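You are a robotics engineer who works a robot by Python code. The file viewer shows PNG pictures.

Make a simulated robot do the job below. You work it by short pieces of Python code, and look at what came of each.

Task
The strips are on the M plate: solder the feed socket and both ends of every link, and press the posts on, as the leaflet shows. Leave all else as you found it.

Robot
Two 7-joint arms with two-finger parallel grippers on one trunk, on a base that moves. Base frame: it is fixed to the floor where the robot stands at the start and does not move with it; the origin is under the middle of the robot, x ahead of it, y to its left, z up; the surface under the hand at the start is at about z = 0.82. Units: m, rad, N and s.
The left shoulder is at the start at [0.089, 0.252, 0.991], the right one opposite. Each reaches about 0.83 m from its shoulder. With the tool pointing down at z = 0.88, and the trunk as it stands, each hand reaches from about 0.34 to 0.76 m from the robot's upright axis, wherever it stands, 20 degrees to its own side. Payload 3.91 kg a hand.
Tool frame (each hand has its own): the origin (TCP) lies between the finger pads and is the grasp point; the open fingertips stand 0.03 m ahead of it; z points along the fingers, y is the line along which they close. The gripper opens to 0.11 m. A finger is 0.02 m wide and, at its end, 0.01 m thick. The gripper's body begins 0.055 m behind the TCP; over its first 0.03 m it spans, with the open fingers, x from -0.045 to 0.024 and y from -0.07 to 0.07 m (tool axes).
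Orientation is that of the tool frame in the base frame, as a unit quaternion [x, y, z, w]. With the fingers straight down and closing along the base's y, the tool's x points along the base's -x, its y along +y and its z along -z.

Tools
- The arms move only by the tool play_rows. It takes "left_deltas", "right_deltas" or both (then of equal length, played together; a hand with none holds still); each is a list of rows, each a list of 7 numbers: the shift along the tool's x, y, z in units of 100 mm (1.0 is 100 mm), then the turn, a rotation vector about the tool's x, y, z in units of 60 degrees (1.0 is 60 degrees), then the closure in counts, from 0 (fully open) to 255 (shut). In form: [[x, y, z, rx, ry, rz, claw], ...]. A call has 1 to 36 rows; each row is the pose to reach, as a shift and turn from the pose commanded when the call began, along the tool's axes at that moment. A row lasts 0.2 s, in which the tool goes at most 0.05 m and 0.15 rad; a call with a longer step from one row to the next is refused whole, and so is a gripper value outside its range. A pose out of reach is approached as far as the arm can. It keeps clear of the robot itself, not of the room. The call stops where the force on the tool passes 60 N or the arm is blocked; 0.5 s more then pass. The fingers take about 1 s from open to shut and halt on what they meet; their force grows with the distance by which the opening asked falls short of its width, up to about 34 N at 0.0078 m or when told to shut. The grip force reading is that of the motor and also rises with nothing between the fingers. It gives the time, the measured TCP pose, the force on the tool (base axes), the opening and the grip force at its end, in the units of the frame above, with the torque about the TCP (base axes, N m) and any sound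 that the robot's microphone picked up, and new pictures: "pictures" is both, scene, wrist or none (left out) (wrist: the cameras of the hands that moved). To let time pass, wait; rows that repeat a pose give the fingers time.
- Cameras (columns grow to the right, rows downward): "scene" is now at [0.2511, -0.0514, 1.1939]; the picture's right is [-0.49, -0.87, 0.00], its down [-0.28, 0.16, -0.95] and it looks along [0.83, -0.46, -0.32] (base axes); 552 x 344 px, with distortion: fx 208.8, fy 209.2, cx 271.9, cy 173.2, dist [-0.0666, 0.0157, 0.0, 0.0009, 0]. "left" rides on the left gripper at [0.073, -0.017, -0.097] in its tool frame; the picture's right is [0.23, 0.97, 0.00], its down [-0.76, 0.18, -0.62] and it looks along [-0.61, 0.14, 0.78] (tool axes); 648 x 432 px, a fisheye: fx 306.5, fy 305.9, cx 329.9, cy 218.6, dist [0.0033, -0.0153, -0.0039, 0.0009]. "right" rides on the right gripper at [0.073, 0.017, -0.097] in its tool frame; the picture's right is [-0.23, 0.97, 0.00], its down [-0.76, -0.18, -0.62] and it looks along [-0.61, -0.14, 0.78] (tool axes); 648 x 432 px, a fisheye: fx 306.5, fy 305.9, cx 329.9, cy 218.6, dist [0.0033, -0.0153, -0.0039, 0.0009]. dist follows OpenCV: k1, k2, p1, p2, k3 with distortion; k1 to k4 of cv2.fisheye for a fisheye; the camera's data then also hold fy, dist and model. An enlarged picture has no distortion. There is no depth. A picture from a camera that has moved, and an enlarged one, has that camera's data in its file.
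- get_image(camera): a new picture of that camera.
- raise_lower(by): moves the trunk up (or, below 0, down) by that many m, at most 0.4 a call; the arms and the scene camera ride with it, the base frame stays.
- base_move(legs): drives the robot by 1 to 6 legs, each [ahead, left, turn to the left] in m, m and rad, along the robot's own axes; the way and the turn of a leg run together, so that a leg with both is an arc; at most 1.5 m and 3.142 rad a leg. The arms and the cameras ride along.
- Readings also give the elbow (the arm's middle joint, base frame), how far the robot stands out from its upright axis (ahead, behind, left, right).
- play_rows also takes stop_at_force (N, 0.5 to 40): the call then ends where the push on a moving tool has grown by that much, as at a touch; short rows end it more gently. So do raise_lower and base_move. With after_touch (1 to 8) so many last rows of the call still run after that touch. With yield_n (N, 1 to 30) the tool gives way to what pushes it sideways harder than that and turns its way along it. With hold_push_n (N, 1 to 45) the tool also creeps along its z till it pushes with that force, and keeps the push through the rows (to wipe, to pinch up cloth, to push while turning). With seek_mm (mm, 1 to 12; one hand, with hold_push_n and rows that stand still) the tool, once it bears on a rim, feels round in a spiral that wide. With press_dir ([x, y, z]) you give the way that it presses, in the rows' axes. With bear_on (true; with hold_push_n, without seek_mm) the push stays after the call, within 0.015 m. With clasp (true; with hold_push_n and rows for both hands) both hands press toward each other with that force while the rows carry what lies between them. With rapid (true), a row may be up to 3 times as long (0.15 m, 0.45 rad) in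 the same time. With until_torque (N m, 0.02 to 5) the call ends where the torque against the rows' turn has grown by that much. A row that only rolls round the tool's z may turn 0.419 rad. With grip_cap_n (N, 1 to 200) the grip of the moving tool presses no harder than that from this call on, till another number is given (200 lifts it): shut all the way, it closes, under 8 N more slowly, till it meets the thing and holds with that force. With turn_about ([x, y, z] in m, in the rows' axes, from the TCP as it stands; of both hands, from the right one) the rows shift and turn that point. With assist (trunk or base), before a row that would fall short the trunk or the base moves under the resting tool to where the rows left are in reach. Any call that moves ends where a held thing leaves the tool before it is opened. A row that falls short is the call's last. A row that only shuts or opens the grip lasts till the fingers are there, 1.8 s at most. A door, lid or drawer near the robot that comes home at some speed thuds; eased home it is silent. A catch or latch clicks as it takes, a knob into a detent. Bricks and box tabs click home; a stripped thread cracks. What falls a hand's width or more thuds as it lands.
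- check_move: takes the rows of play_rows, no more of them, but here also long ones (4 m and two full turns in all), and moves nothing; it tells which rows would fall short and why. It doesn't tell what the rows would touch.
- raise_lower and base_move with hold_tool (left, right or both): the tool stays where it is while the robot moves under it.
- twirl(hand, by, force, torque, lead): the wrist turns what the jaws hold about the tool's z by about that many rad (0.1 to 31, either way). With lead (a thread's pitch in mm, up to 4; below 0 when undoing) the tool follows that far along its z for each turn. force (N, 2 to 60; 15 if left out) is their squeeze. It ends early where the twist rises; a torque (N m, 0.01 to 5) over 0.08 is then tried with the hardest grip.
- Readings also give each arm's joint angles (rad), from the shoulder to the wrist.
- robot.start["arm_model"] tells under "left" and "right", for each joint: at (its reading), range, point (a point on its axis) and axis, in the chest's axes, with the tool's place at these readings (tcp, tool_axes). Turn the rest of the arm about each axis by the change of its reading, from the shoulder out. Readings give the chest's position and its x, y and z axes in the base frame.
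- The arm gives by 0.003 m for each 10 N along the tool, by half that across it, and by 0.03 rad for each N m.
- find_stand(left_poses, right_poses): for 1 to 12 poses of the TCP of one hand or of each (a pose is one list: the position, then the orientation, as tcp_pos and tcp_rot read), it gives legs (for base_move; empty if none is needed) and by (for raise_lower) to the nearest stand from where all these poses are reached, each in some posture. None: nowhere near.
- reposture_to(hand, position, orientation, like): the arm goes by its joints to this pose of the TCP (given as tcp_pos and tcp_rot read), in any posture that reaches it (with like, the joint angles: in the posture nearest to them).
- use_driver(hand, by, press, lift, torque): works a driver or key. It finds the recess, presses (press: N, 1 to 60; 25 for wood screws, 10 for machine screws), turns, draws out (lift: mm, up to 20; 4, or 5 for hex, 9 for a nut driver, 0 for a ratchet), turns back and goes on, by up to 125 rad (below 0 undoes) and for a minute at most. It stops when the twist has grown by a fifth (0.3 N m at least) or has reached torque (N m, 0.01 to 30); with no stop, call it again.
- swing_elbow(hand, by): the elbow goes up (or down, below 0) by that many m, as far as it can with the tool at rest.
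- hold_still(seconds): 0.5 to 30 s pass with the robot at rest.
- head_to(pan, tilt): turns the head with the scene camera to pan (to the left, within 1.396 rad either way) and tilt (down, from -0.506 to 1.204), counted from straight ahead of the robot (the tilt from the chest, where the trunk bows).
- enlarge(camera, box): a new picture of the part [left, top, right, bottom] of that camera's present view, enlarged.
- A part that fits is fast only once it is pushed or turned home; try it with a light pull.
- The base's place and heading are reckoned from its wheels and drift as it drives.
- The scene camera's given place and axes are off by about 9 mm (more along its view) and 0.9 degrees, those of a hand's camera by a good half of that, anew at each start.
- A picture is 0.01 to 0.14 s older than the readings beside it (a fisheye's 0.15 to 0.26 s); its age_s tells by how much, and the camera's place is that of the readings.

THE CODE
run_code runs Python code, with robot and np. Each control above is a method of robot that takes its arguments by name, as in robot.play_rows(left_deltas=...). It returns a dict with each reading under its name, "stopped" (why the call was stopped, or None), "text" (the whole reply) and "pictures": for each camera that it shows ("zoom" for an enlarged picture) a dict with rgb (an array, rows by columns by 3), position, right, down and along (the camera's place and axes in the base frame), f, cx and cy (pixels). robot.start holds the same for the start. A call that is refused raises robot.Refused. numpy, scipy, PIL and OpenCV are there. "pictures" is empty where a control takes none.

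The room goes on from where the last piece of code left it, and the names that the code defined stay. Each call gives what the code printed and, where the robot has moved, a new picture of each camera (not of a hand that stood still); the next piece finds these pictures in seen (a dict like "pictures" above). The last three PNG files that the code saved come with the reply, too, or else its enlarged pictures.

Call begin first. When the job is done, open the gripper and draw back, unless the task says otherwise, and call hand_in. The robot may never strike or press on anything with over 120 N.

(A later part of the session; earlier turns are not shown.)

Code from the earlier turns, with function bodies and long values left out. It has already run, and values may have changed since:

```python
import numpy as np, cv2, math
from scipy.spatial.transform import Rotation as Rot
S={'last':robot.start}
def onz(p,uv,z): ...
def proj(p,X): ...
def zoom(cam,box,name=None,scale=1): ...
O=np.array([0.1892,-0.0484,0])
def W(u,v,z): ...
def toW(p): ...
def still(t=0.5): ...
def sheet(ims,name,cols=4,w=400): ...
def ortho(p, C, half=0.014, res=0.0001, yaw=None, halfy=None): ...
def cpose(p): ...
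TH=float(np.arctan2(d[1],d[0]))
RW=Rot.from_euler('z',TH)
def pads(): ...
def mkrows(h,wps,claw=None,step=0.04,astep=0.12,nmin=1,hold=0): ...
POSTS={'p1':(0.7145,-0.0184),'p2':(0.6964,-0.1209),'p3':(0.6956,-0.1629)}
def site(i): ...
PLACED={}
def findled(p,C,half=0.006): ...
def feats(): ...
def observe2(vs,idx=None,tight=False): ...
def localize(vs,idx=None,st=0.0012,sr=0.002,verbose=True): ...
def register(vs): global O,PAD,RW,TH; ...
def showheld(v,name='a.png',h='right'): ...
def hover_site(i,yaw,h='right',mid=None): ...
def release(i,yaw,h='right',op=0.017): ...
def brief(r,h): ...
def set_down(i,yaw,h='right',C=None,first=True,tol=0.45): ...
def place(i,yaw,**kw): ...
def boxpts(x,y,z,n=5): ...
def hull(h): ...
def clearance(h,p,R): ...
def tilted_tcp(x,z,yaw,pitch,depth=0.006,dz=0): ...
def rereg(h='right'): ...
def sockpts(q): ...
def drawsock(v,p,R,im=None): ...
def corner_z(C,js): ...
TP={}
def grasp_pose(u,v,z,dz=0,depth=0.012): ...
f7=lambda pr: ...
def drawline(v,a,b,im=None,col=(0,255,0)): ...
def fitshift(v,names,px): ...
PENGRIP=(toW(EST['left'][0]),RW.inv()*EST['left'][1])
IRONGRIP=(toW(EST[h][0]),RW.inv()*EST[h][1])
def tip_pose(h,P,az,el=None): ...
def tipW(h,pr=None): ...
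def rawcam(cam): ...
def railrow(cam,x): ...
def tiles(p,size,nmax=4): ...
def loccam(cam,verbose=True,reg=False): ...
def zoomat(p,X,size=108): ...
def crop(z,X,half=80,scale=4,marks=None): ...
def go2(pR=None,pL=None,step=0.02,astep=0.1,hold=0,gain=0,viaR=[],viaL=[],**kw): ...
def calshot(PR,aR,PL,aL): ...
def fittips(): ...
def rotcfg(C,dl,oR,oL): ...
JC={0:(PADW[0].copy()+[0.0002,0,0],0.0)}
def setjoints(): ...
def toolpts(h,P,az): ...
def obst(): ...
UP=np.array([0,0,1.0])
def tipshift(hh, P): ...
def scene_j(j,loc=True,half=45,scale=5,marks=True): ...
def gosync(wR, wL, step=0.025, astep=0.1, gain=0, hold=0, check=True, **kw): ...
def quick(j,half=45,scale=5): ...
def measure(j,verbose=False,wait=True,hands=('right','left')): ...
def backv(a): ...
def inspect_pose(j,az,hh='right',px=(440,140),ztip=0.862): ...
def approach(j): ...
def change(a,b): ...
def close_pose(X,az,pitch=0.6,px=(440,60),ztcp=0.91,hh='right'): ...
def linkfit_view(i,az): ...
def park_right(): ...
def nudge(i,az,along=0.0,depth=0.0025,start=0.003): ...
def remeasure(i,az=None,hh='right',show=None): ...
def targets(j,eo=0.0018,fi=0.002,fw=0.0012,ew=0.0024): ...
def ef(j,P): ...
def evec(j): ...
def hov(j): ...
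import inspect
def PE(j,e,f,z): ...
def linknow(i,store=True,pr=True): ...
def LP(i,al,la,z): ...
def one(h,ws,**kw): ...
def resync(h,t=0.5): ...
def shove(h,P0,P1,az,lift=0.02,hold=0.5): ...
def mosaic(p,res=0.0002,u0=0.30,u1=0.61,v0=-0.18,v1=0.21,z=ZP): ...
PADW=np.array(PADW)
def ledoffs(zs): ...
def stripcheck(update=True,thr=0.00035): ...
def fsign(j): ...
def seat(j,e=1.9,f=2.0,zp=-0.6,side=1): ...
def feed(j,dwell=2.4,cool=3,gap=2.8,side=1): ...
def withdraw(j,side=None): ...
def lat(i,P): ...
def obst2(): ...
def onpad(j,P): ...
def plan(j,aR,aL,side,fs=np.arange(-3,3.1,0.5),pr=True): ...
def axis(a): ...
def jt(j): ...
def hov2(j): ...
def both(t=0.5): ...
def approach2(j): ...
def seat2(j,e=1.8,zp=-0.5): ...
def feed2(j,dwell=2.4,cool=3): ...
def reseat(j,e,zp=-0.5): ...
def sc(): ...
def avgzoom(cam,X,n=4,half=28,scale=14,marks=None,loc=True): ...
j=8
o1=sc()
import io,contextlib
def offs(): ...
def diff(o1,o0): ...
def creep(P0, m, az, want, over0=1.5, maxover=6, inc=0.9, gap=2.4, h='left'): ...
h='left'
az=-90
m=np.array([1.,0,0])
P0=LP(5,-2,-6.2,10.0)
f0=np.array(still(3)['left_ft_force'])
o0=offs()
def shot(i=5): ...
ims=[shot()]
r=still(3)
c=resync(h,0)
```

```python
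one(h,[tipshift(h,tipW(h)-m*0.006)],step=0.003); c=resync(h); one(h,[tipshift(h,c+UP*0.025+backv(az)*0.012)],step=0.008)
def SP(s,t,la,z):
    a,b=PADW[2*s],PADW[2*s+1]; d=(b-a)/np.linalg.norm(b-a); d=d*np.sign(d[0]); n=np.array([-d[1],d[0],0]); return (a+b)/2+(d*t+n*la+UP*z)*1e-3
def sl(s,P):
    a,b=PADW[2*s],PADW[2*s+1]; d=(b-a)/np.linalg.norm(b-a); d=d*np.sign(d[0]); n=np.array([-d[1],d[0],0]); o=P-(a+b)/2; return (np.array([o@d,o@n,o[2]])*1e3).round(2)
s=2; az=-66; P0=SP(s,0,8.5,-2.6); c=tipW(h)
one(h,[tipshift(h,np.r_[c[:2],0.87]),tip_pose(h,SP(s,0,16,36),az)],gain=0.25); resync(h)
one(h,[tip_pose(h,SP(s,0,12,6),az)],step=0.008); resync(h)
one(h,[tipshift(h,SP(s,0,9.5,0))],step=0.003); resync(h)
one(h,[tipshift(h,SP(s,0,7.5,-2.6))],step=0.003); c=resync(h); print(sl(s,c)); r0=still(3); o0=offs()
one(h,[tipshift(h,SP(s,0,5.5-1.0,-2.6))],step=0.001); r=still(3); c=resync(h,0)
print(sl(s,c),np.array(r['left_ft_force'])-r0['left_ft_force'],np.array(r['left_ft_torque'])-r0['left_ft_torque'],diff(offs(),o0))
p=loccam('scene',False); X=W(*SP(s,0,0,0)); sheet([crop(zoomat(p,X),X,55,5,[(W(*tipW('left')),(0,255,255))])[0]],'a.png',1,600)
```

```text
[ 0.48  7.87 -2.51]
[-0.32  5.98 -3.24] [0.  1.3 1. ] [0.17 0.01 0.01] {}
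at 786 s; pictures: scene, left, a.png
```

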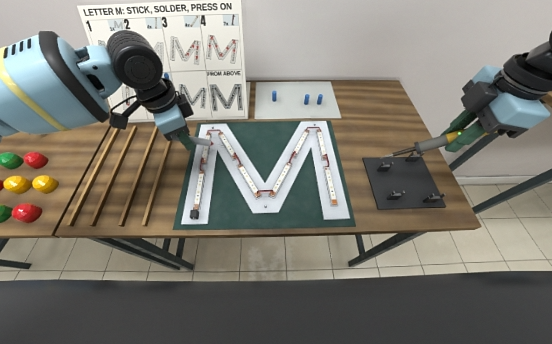

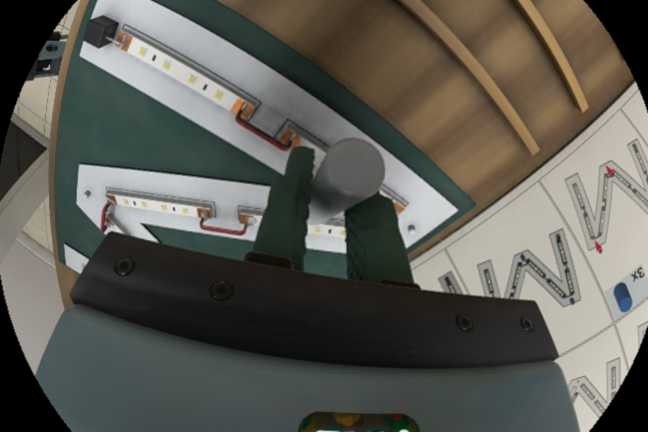

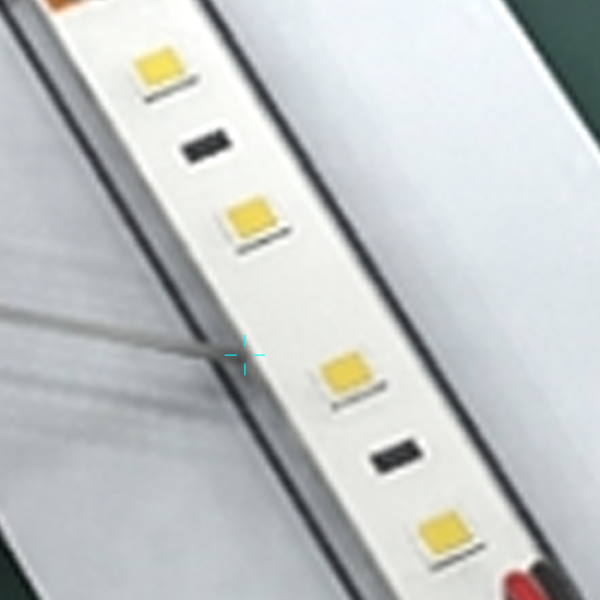

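```python
one(h,[tipshift(h,SP(2,0,9.5,-1.5)),tipshift(h,SP(2,0,14,10)),tipshift(h,SP(2,0,20,38))],step=0.008); still()
x,a=linknow(2); print(PLACED[2]); b=avgzoom('scene',W(*JC[6][0]),half=35,scale=8); c=avgzoom('scene',W(*JC[5][0]),half=35,scale=8)
def canreach(h,P,az):
    p,R=tip_pose(h,P,az); rows=mkrows(h,[(p,R)],None,0.035,0.12,1,0); return robot.check_move(**{h+'_deltas':rows})['text'][:300]
print(canreach('left',LP(2,0,-6,36),24))
sheet([a,b,c],'a.png',3,600)
```

```text
link 2 along 1.06 lateral -1.89 yaw -0.6
(array([0.4629, 0.0855, 0.4822]), 1)
every row is in reach
at 788 s; pictures: scene, left, a.png
```

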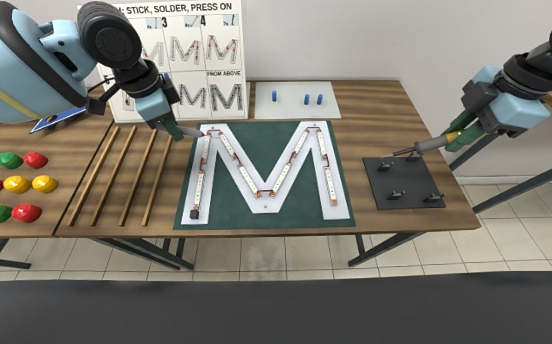

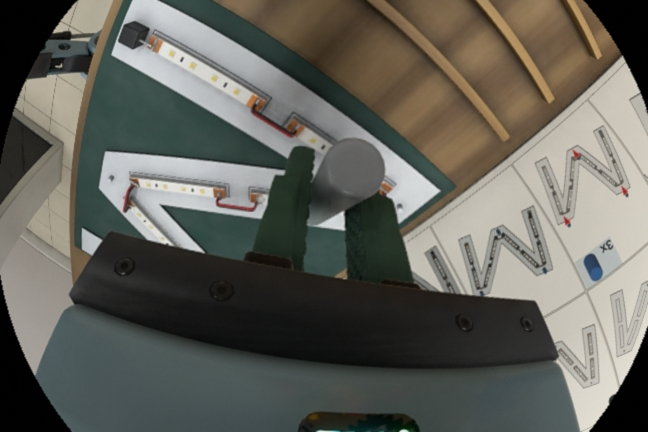

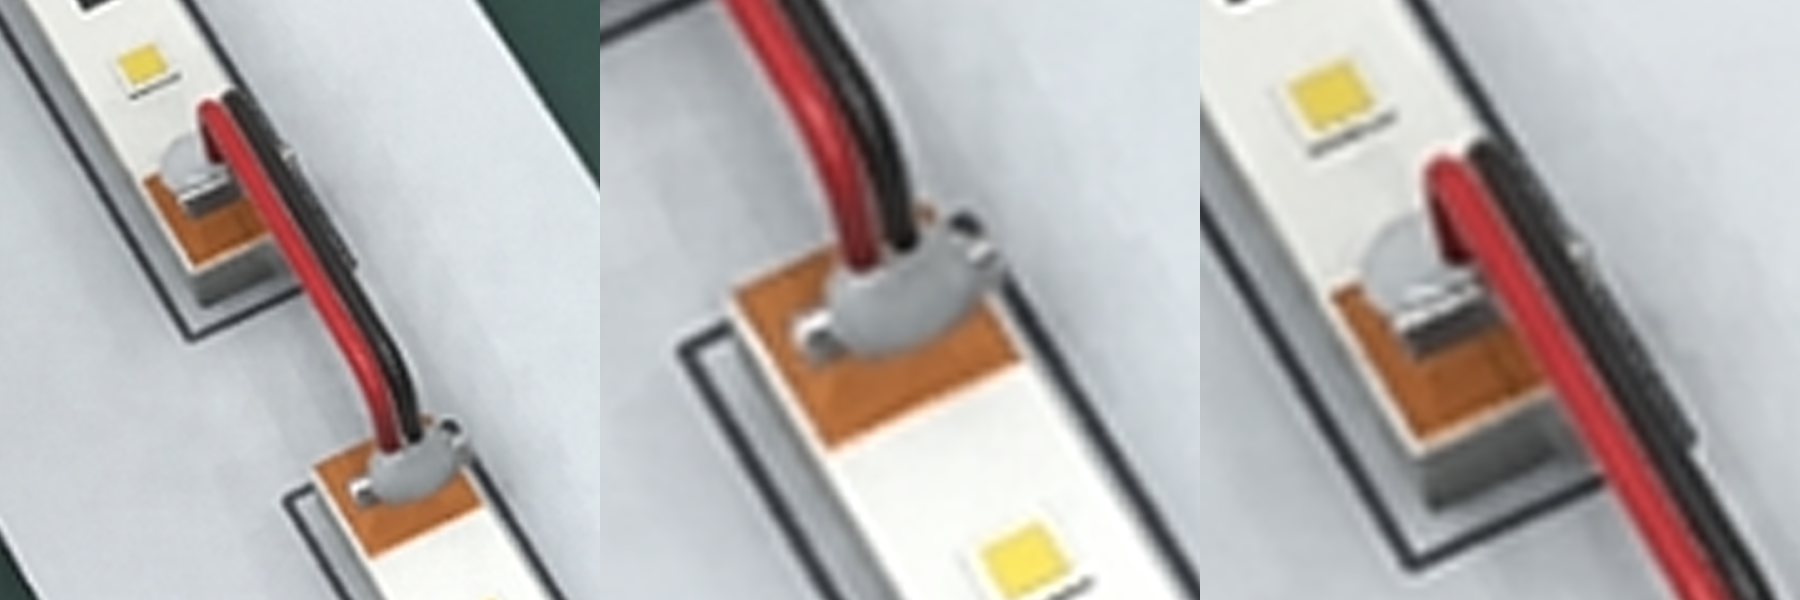

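```python
one(h,[tip_pose(h,LP(2,-4,-8,38),24)],gain=0.25)
shove('left',LP(2,2,-6.0,12.5),LP(2,2,-3.75+1.5,12.5),24)
c=tipW(h); one(h,[tipshift(h,np.r_[c[:2],0.87]),tip_pose(h,(0.40,0.12,0.875),-84)],gain=0.25); still()
x,a=linknow(2); x,b=linknow(3); sc(); sheet([a,b],'a.png',2,600)
```

```text
start off [-0.35  0.33 -0.16]
end off [ 0.53 -0.03  0.46]
link 2 along 1.32 lateral -1.18 yaw -0.5
link 3 along -0.54 lateral -0.62 yaw 0.1
 strips: {4: ([0.6, 0.1], [0.2, -0.6]), 5: ([-0.2, 0.0], [-0.3, -0.2])} hidden []
at 804 s; pictures: scene, left, a.png
```

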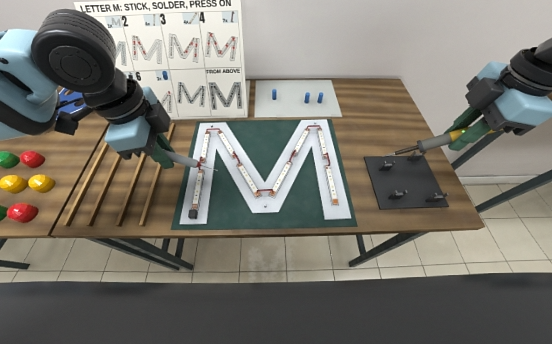

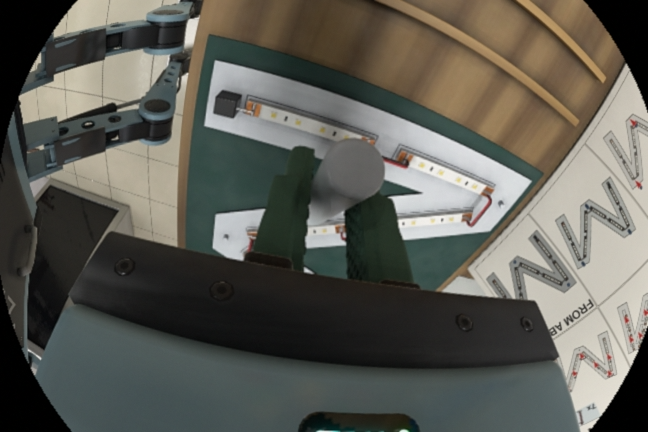

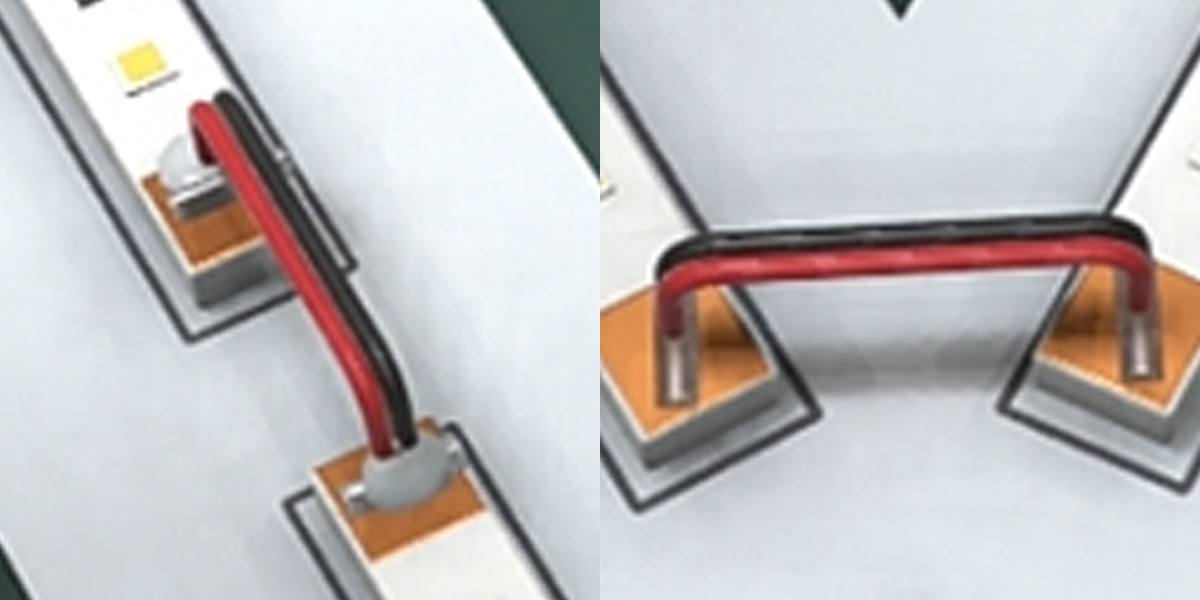

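```python
shove('left',LP(2,23.0,-1.0,5.5),LP(2,18.6,-1.0,5.5),-62)
c=tipW(h); one(h,[tipshift(h,np.r_[c[:2],0.87]),tip_pose(h,(0.40,0.12,0.875),-84)],gain=0.25); still()
x,a=linknow(2); linknow(3)
j=7; plan(7,40,-90,-1,fs=np.arange(2,3.1,0.5)); approach2(j); ims=seat2(j,e=1.3); linknow(3,store=False); sheet([a]+ims,'a.png',3,600)
```

```text
start off [ 0.15 -0.48  0.55]
end off [ 0.25  0.29 -0.62]
link 2 along 0.99 lateral -1.20 yaw -0.7
link 3 along -0.58 lateral -0.64 yaw 0.2
7 40 -90 side -1 back.e 0.63 f 3.0 wire [-1.   4.8  2.6] {'iron': 2.1, 'pad': 1.9, 'wire': 1.8, 'wfoot': 0.6, 'wiron': 0.7}
no landmarks
Traceback (most recent call last):
  File "code139", line 4, in <module>
    j=7; plan(7,40,-90,-1,fs=np.arange(2,3.1,0.5)); approach2(j); ims=seat2(j,e=1.3); linknow(3,store=False); sheet([a]+ims,'a.png',3,600)
                                                    ~~~~~~~~~^^^
  File "code124", line 15, in approach2
    gosync([tipshift('right',hR)],[tipshift('left',hL)],step=0.005); a,b=both()
                                                                         ~~~~^^
  File "code124", line 8, in both
    return resync('right',0),resync('left',0)
           ~~~~~~^^^^^^^^^^^
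  File "code108", line 14, in resync
    if not p['nloc']: raise Exception('no landmarks')
                      ^^^^^^^^^^^^^^^^^^^^^^^^^^^^^^^
Exception: no landmarks
at 821 s; pictures: scene, right, left, 3523_zoom.png, 3528_zoom.png, 3529_zoom.png
```

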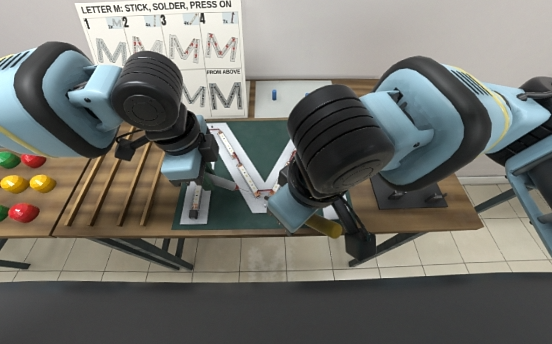

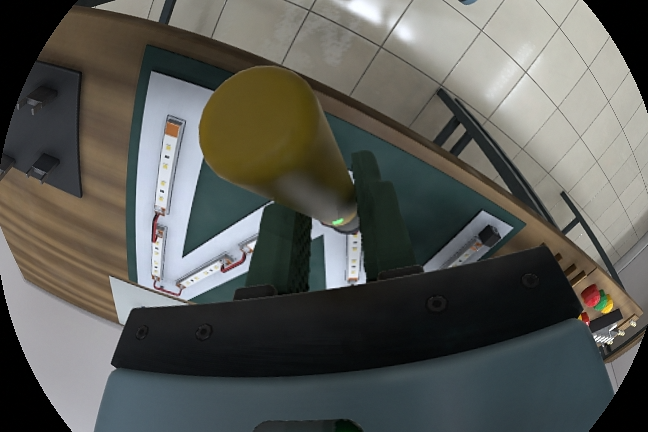

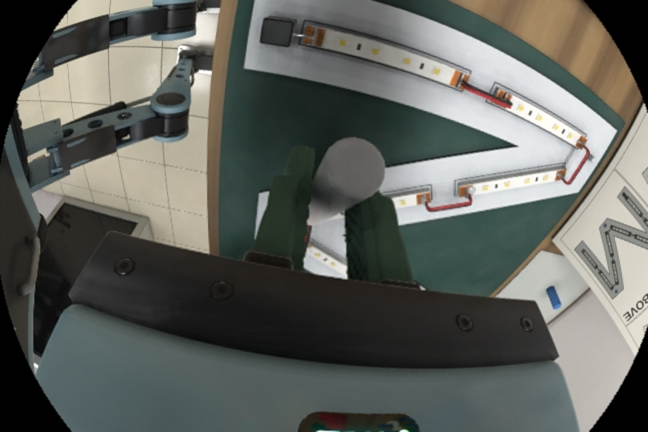

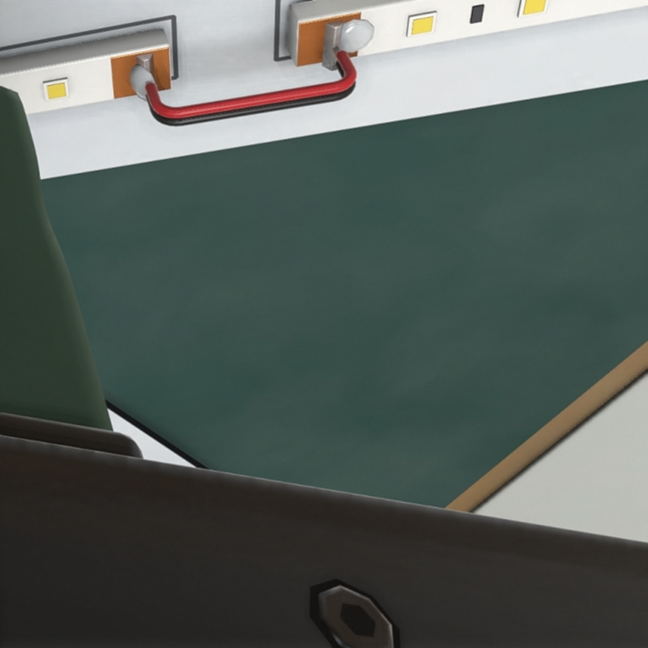

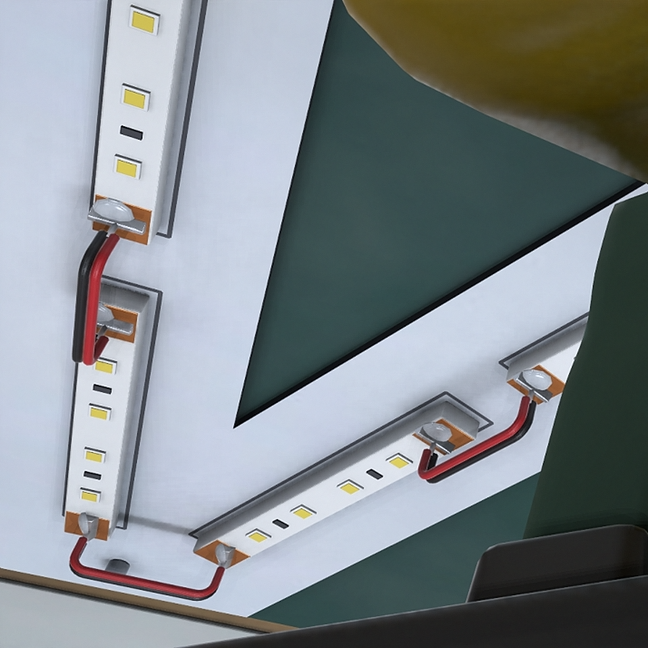

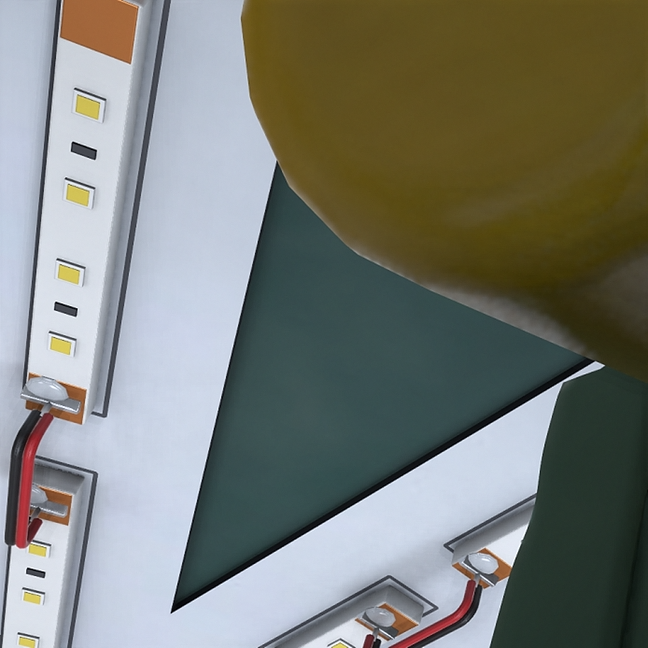

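```python
p=rawcam('right'); vs=[zoom('right',b) for b in tiles(p,130,5)]
ob=observe2(vs); F=feats()
for o in ob: print(o[0],o[1],np.round(o[2],1),((toW(onz(vs[o[0]],o[2],F[o[1],2])[0])-toW(F[o[1]]))*1e3).round(2))
print('iron',ef(7,tipW('right')),'wire',ef(7,tipW('left')),[ef(7,q) for q in hov2(7)])
print(S['last']['text'][:1500])
sheet([scene_j(7)],'a.png',1,600)
```

```text
iron [-5.88  6.58  6.76] wire [ 8.57  4.6  10.63] [array([-5.88,  6.58,  6.76]), array([ 8.57,  4.6 , 10.63])]
t: 820.9
left_tcp_pos: [0.5688, -0.0263, 0.9254]
left_tcp_rot: [0.791, 0.61, -0.034, 0.025]
left_ft_force: [0.4, 0.0, 0.3]
left_mean force: [-0.13, 0.42, -0.8]
left_ft_torque: [-0.01, 0.01, 0.01]
left_opening: 0.0169
left_grasp_force: 34.2
left_joint angles: [2.061, 0.705, -1.527, 2.138, 1.587, -1.524, -0.117]
left_elbow: [0.5859, 0.3004, 1.1043]
right_tcp_pos: [0.4386, -0.1673, 0.9421]
right_tcp_rot: [-0.22, 0.975, 0.01, 0.043]
right_ft_force: [0.0, 0.2, -2.0]
right_mean force: [-0.12, 0.34, -0.98]
right_ft_torque: [0.0, 0.02, -0.04]
right_opening: 0.0212
right_grasp_force: 34.1
right_joint angles: [1.974, 0.389, -1.393, 2.299, 1.504, -1.707, 1.168]
right_elbow: [0.4123, -0.4805, 1.0784]
trunk travel left (down, up): [-0.373, 0.141]
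robot x, y, heading: [0.1317, -0.0347, -0.278]
stands out: [0.471, 0.3, 0.509, 0.418]
chest position: [0.1847, -0.05, 1.1175]
chest axes: [[0.8393, -0.2394, -0.4881], [0.2743, 0.9616, 0.0], [0.4694, -0.1339, 0.8728]]
head pan, tilt: [0.002, 1.0]
at 821 s; pictures: a.png
```

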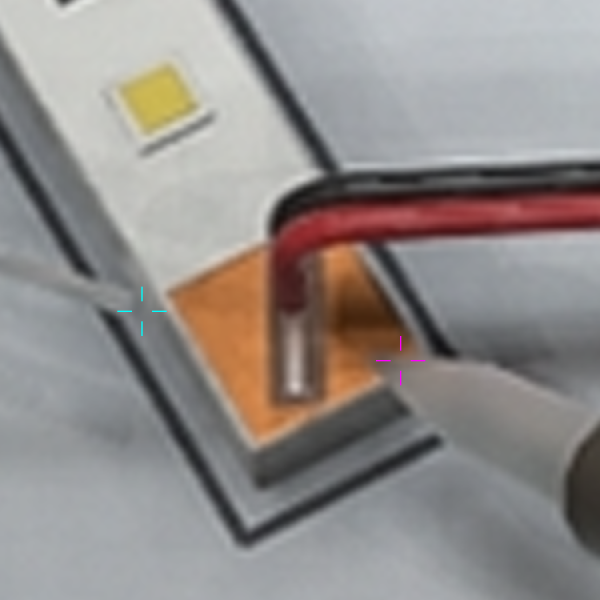

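```python
ims=[]
for v in vs:
    uv=proj(v,F); c,R=cpose(v)
    for i in range(16,48):
        if 10<uv[i,0]<638 and 10<uv[i,1]<638:
            dist=np.linalg.norm(F[i]-c); print(i,round(v['f']/dist),round((c[2]-F[i][2])/dist,2),findled(v,F[i],0.007) is not None,end='; ')
            if len(ims)<8: ims.append(ortho(v,F[i],0.007,0.0001)[0])
sheet(ims,'a.png',4,280)
```

```text
35 3997 0.65 False; 36 3489 0.57 False; 37 3353 0.55 False; 38 3223 0.53 False; 39 3098 0.51 False; 40 3080 0.5 False; 41 3216 0.53 False; 42 3362 0.55 False; 43 3519 0.57 False; 44 4151 0.68 False; 45 4354 0.71 False; 34 4269 0.68 False; 35 4115 0.65 False; 36 3592 0.57 False; 41 3311 0.53 False; 42 3461 0.55 False; 43 3622 0.57 False; 44 4273 0.68 False; 45 4482 0.71 False; 46 4700 0.75 False; 47 4923 0.78 False;
at 821 s; pictures: a.png
```

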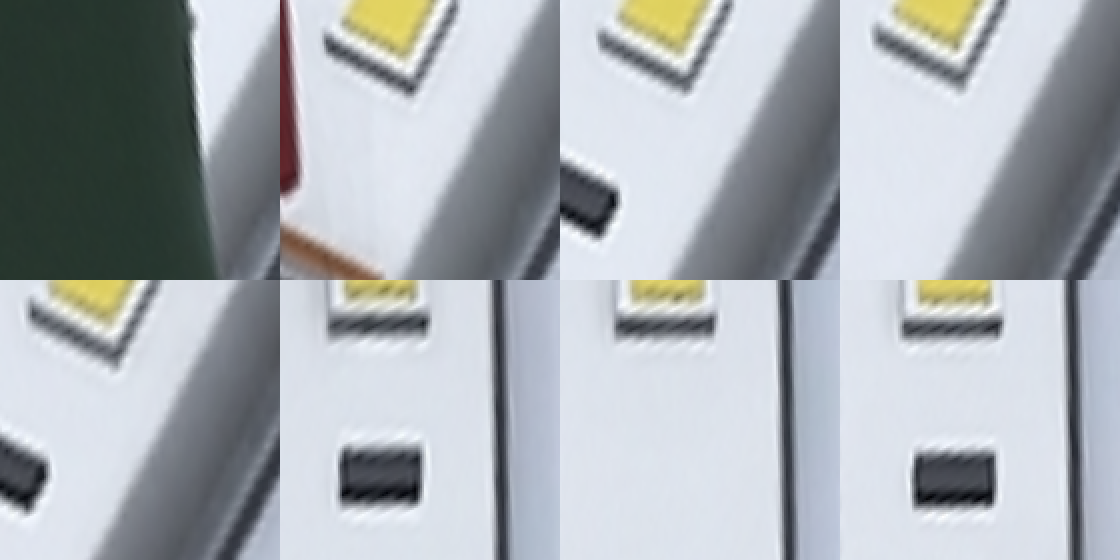

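```python
src=inspect.getsource(observe2).replace("0.004 if tight else 0.007","0.004 if tight else WIN[0]"); WIN=[0.012]; exec(src)
x=localize(vs,st=0.005,sr=0.01); x=localize(vs,st=0.0015,sr=0.002)
p=loccam('scene',True); p=loccam('left',True)
```

```text
   loc n 17 shift mm [-5.02  3.99 -0.86] rot mrad [ -1.3   0.8 -17.4] res 0.08
   loc n 17 shift mm [-4.97  3.69 -1.07] rot mrad [ -0.6   0.3 -17. ] res 0.09
   loc n 19 shift mm [-2.9   5.54 -0.29] rot mrad [  0.3  -0.9 -18.1] res 0.21
   loc n 12 shift mm [-0.41  1.47  0.59] rot mrad [ -1.4  -0.5 -18.3] res 0.05
at 821 s; pictures: 3546_zoom.png, 3548_zoom.png, 3549_zoom.png
```

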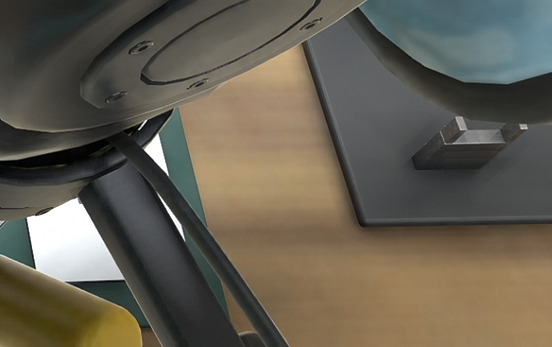

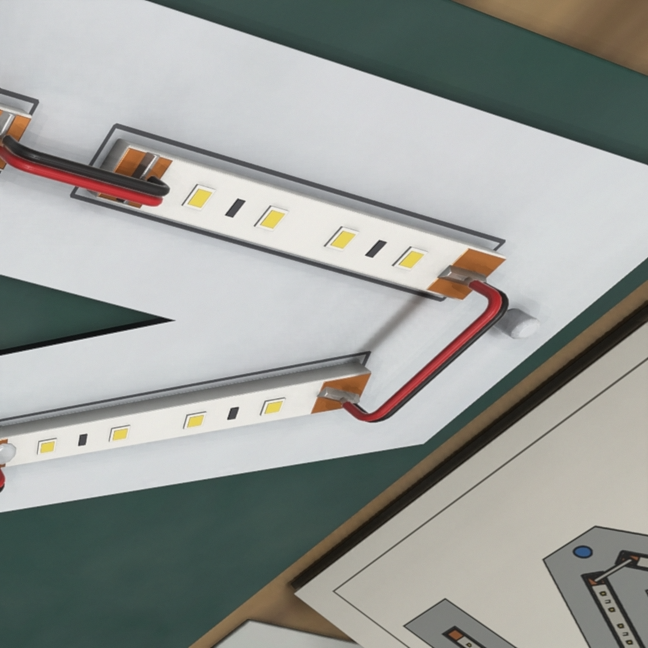

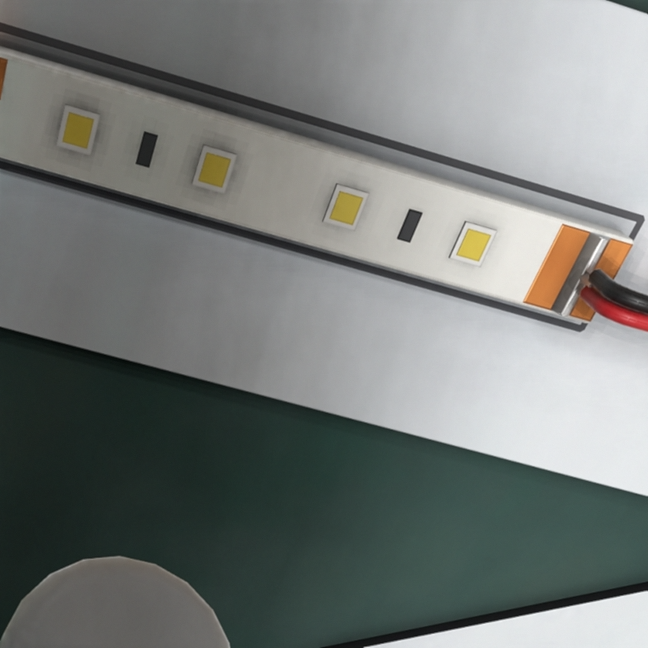

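```python
print('TP',TP if not isinstance(TP,np.ndarray) else TP.shape); print('POSTS',POSTS); print(PENGRIP,IRONGRIP)
O_old,TH_old,RW_old=O.copy(),TH,RW
vs=[]
for cam in ('right','left'):
    p=rawcam(cam); vs+=[zoom(cam,b) for b in tiles(p,130,5)]
register(vs)
print(O_old,TH_old,O,TH)
# old plate frame -> new plate frame, for things that are not on the plate
DR=RW.inv()*RW_old; DT=RW.inv().apply(O_old-O)
def o2n(P): return DR.apply(np.array(P,float))+DT
print(o2n([0.371,-0.287,0.866]),o2n([0.6956,-0.1629,0.85]))
WIN[0]=0.007
for cam in ('scene','left','right'): loccam(cam,True)
```

```text
TP {'iron tip': array([ 0.5456, -0.3785,  0.86  ]), 'iron tipbase': array([ 0.5161, -0.3786,  0.8599]), 'led': array([ 0.3958, -0.3768,  0.8704]), 'wire tip': array([ 0.4906, -0.2889,  0.8584]), 'nozzle': array([ 0.452 , -0.289 ,  0.8581]), 'i rest rear L': array([ 0.336 , -0.3647,  0.8628]), 'i rest rear R': array([ 0.3358, -0.3919,  0.8621]), 'i rest front L': array([ 0.4554, -0.365 ,  0.8632]), 'i rest front R': array([ 0.4554, -0.392 ,  0.8621]), 'p rest rear L': array([ 0.3456, -0.2774,  0.8603]), 'p rest rear R': array([ 0.3461, -0.3003,  0.8606]), 'p rest front L': array([ 0.4256, -0.2773,  0.8609]), 'p rest front R': array([ 0.4253, -0.3004,  0.8604]), 'base c1': array([ 0.3219, -0.2497,  0.8235]), 'base c2': array([ 0.3217, -0.4174,  0.8211]), 'base c3': array([ 0.4702, -0.4179,  0.8219])}
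POSTS {'p1': (0.7145, -0.0184), 'p2': (0.6964, -0.1209), 'p3': (0.6956, -0.1629)}
(array([ 0.3718, -0.287 ,  0.8657]), Rotation.from_matrix(array([[-0.7071, -0.    ,  0.7071],
                            [-0.    ,  1.    ,  0.    ],
                            [-0.7071,  0.    , -0.7071]]))) (array([ 0.3968, -0.3772,  0.8681]), Rotation.from_matrix(array([[-0.7071, -0.    ,  0.7071],
                            [-0.    ,  1.    ,  0.    ],
                            [-0.7071,  0.    , -0.7071]])))
reg n 29 moved mm [ 4.  -0.4  0. ] turn 0.0222 rms 0.42
reg n 30 moved mm [-0.   0.1  0. ] turn -0.0002 rms 0.42
[ 0.1859 -0.0499  0.    ] -0.27280274363062107 [ 0.1877 -0.0599  0.    ] -0.25086082069922994
[ 0.3604 -0.2857  0.866 ] [ 0.6877 -0.1688  0.85  ]
   loc n 25 shift mm [1.05 0.15 0.  ] rot mrad [-1.3 -1.1  3.5] res 0.25
   loc n 14 shift mm [-0.59 -0.19  0.54] rot mrad [-1.6 -0.5  3.3] res 0.05
   loc n 18 shift mm [ 1.18 -0.81 -0.72] rot mrad [-1.2  1.2  4.1] res 0.11
at 821 s; pictures: 3565_zoom.png, 3567_zoom.png, 3568_zoom.png
```

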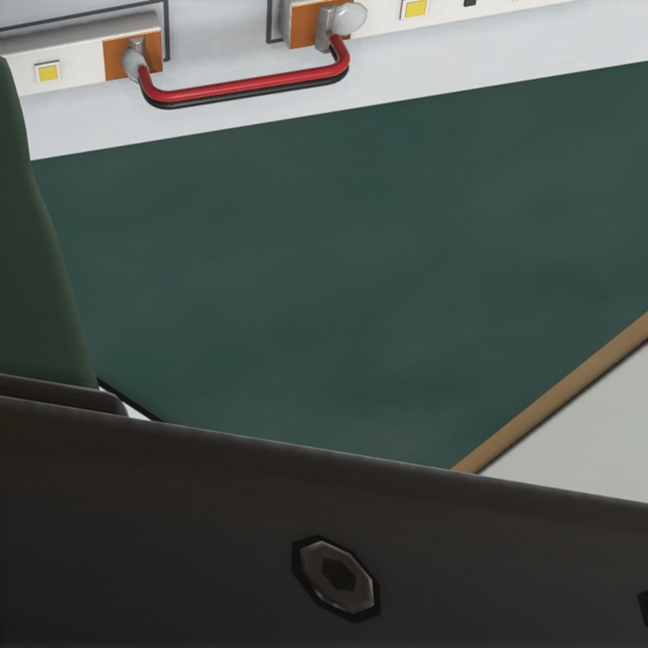

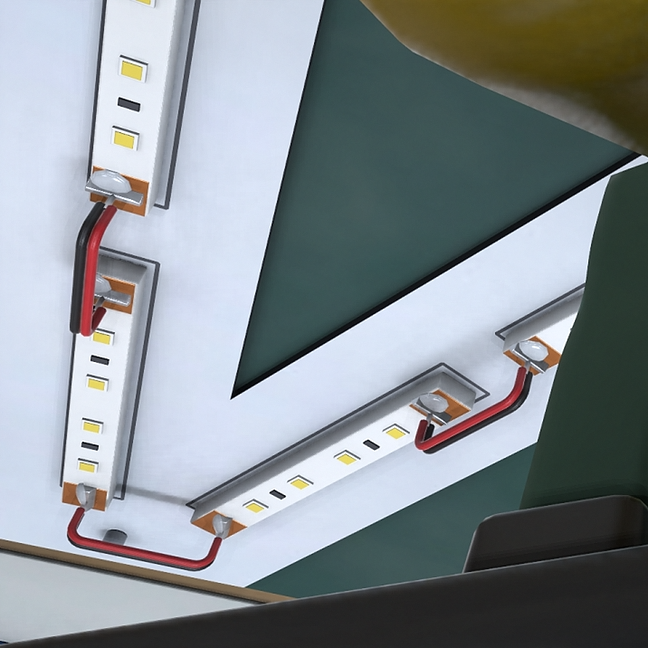

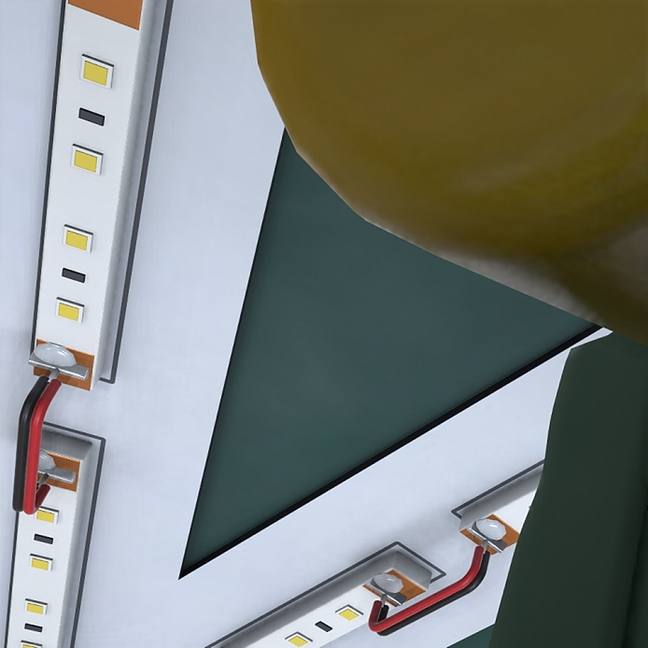

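```python
Cc=W(0.45,0.016,0); TH=TH_old+0.0182; RW=Rot.from_euler('z',TH); O=Cc-RW.apply([0.45,0.016,0]); PAD=pads()
DR=RW.inv()*RW_old; DT=RW.inv().apply(O_old-O)
for cam in ('scene','left','right'): loccam(cam,True)
print(o2n([0.371,-0.287,0.866]),o2n([0.6956,-0.1629,0.85]))
a,b=both(0); print(ef(7,a),ef(7,b))
j=7; hR,hL=hov2(j); gosync([tip_pose('right',hR,40)],[tip_pose('left',hL,-90)],step=0.005); a,b=both(); print(((a-hR)*1e3).round(1),((b-hL)*1e3).round(1))
linknow(3,store=False); ims=seat2(j,e=1.3); linknow(3,store=False); sheet(ims,'a.png',2,700)
```

```text
loc n 25 shift mm [ 1.05  1.4  -0.23] rot mrad [-1.4 -1.3 -0.2] res 0.22
   loc n 14 shift mm [0.1  0.15 0.52] rot mrad [-1.4 -0.7 -0.2] res 0.07
   loc n 18 shift mm [ 0.84 -0.07 -0.94] rot mrad [-0.7  0.8  0.6] res 0.04
[ 0.3615 -0.2861  0.866 ] [ 0.6883 -0.1679  0.85  ]
[-4.17  7.59  9.28] [ 9.22  4.6  11.21]
[-0.2  0.6  0.4] [ 0.3  0.2 -0.6]
link 3 along -0.47 lateral -0.62 yaw 0.2
 above [-3.06  3.97  3.23]
 seated [-0.75  2.89  0.87] t 824.7
link 3 along 0.12 lateral -0.54 yaw 0.2
at 825 s; pictures: scene, right, a.png
```

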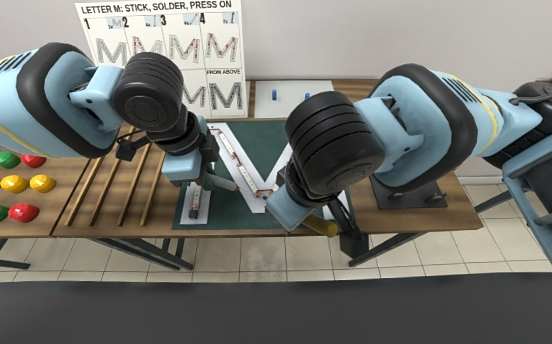

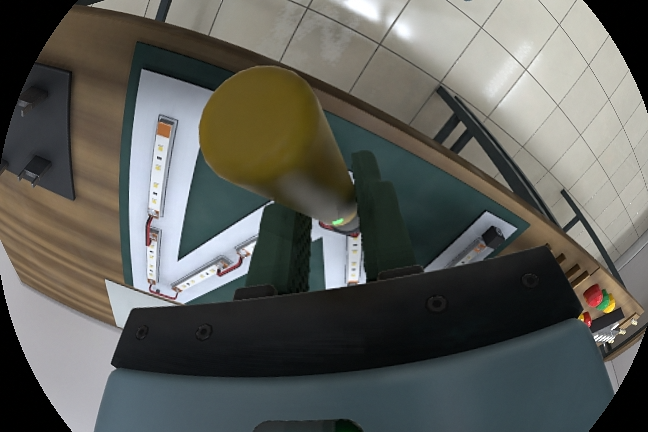

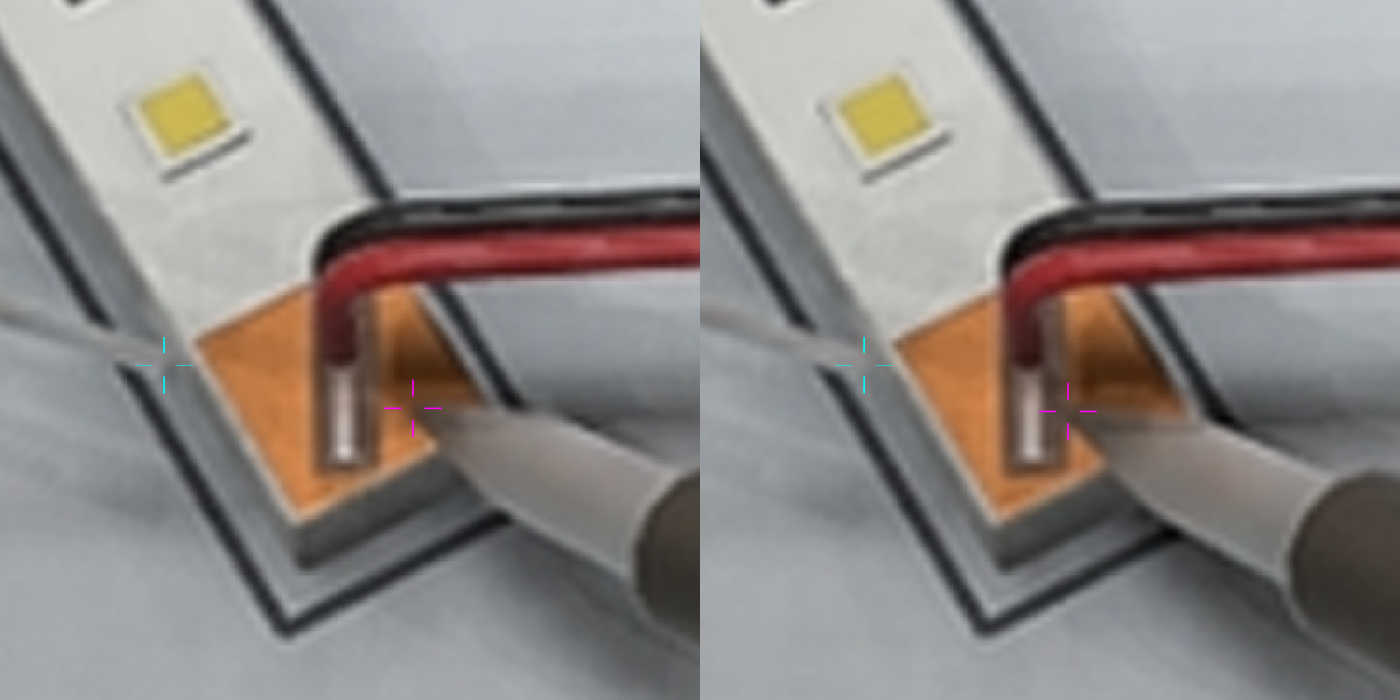

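```python
ims=feed2(7); linknow(3)
j=8; plan(8,90,-60,1,fs=np.arange(-2.5,-1.4,0.5)); approach2(j); ims+=seat2(j,e=0.9); linknow(3,store=False); sc(); sheet(ims,'a.png',2,600)
```

```text
J 7 iron [-0.67  2.78  0.72] wire [0.54 4.92 3.17] gap 3.5
link 3 along 0.21 lateral -0.63 yaw 0.2
8 90 -60 side 1 back.e 1.00 f -2.5 wire [ 3.4 -4.9  1.4] {'iron': 1.8, 'pad': 2.7, 'wire': 3.2, 'wfoot': 1.5, 'wiron': 1.0}
J 8 hover off [-0.5 -0.6 -0. ] [0.2 0.4 0.6]
 above [ 2.14 -2.91  3.78]
 seated [ 1.32 -3.12  0.7 ] t 840.5
link 3 along 0.18 lateral -0.48 yaw 0.1
 strips: {4: ([0.5, 0.1], [0.1, -0.6]), 5: ([-0.2, -0.0], [-0.3, -0.2])} hidden [1, 2, 6]
at 840 s; pictures: scene, right, left, a.png
```

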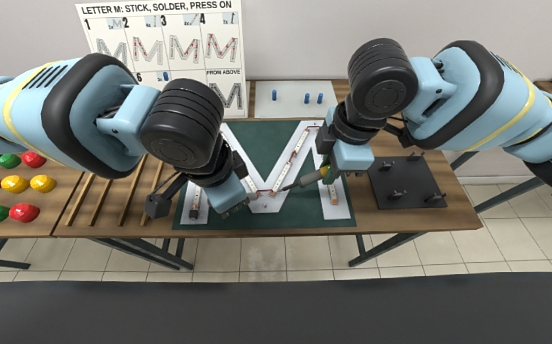

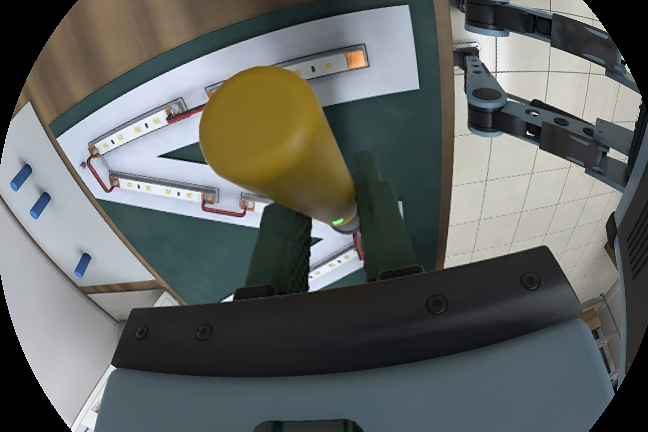

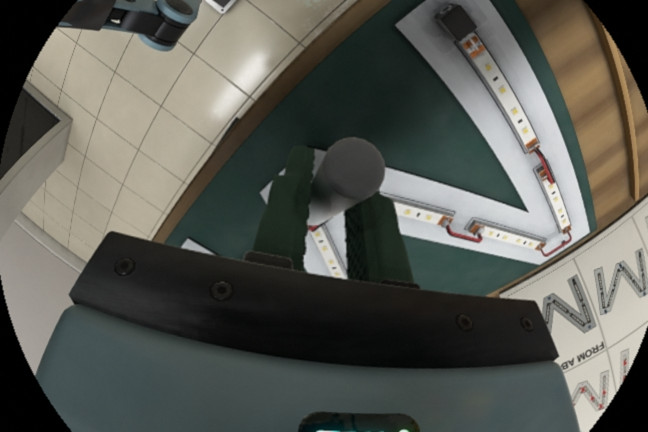

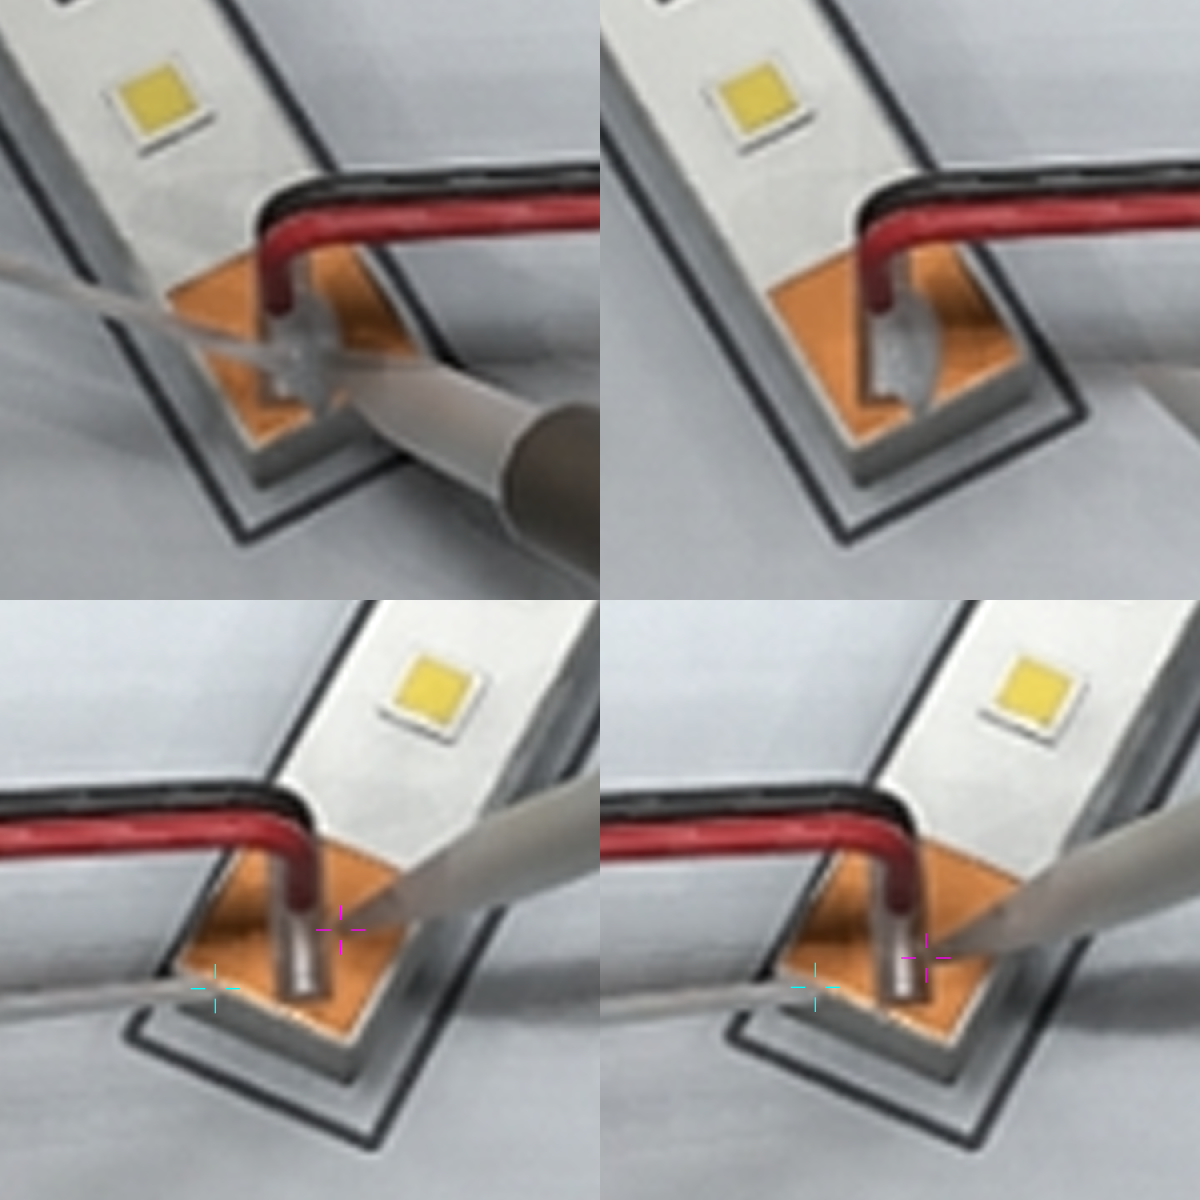

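```python
withdraw(8); c=tipW('right'); one('right',[tipshift('right',c+backv(90)*0.03+UP*0.005)])
def fwd(a): return -backv(a)
def holdtest(i,Pc,m,az,over=1.3):
    h='left'; P0=Pc-m*0.002; c=tipW(h)
    one(h,[tipshift(h,np.r_[c[:2],max(c[2],0.866)]),tip_pose(h,np.r_[(P0-m*0.002)[:2],0.866]+backv(az)*0.006,az)],gain=0.25); resync(h)
    one(h,[tip_pose(h,P0-m*0.002+UP*0.006+backv(az)*0.004,az)],step=0.008); resync(h)
    one(h,[tipshift(h,P0)],step=0.003); c=resync(h); r0=still(2)
    def sh():
        p=loccam('scene',False); X=W(*Pc); return crop(zoomat(p,X),X,45,6,[(W(*tipW('left')),(0,255,255))])[0]
    a=sh(); one(h,[tipshift(h,Pc+m*over*1e-3)],step=0.001); r=still(2); c=resync(h,0); b=sh()
    print('past contact %.2f of %.1f'%((c-Pc)@m*1e3,over),'dF',(np.array(r['left_ft_force'])-r0['left_ft_force']).round(1),'dT',(np.array(r['left_ft_torque'])-r0['left_ft_torque']).round(2))
    one(h,[tipshift(h,c-m*(over+3)*1e-3),tipshift(h,c-m*(over+4)*1e-3+UP*0.025+backv(az)*0.012)],step=0.008); still()
    return [a,b]
m=fwd(28); az=-64
Pc=JC[7][0]+np.array([-0.0011,0,0.006])-m*0.0026+fwd(az)*0.0012
ims=holdtest(3,Pc,m,az); linknow(3,store=False); sc(); sheet(ims,'a.png',2,600)
```

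```text
past contact 1.43 of 1.3 dF [ 0.8 -0.3 -1.3] dT [-0.02  0.03  0.  ]
link 3 along 0.05 lateral -2.41 yaw 0.8
 strips: {3: ([1.1, 0.6], [1.6, -0.2]), 4: ([0.6, 0.2], [0.2, -0.6])} hidden [0, 1]
at 854 s; pictures: scene, right, left, a.png
```

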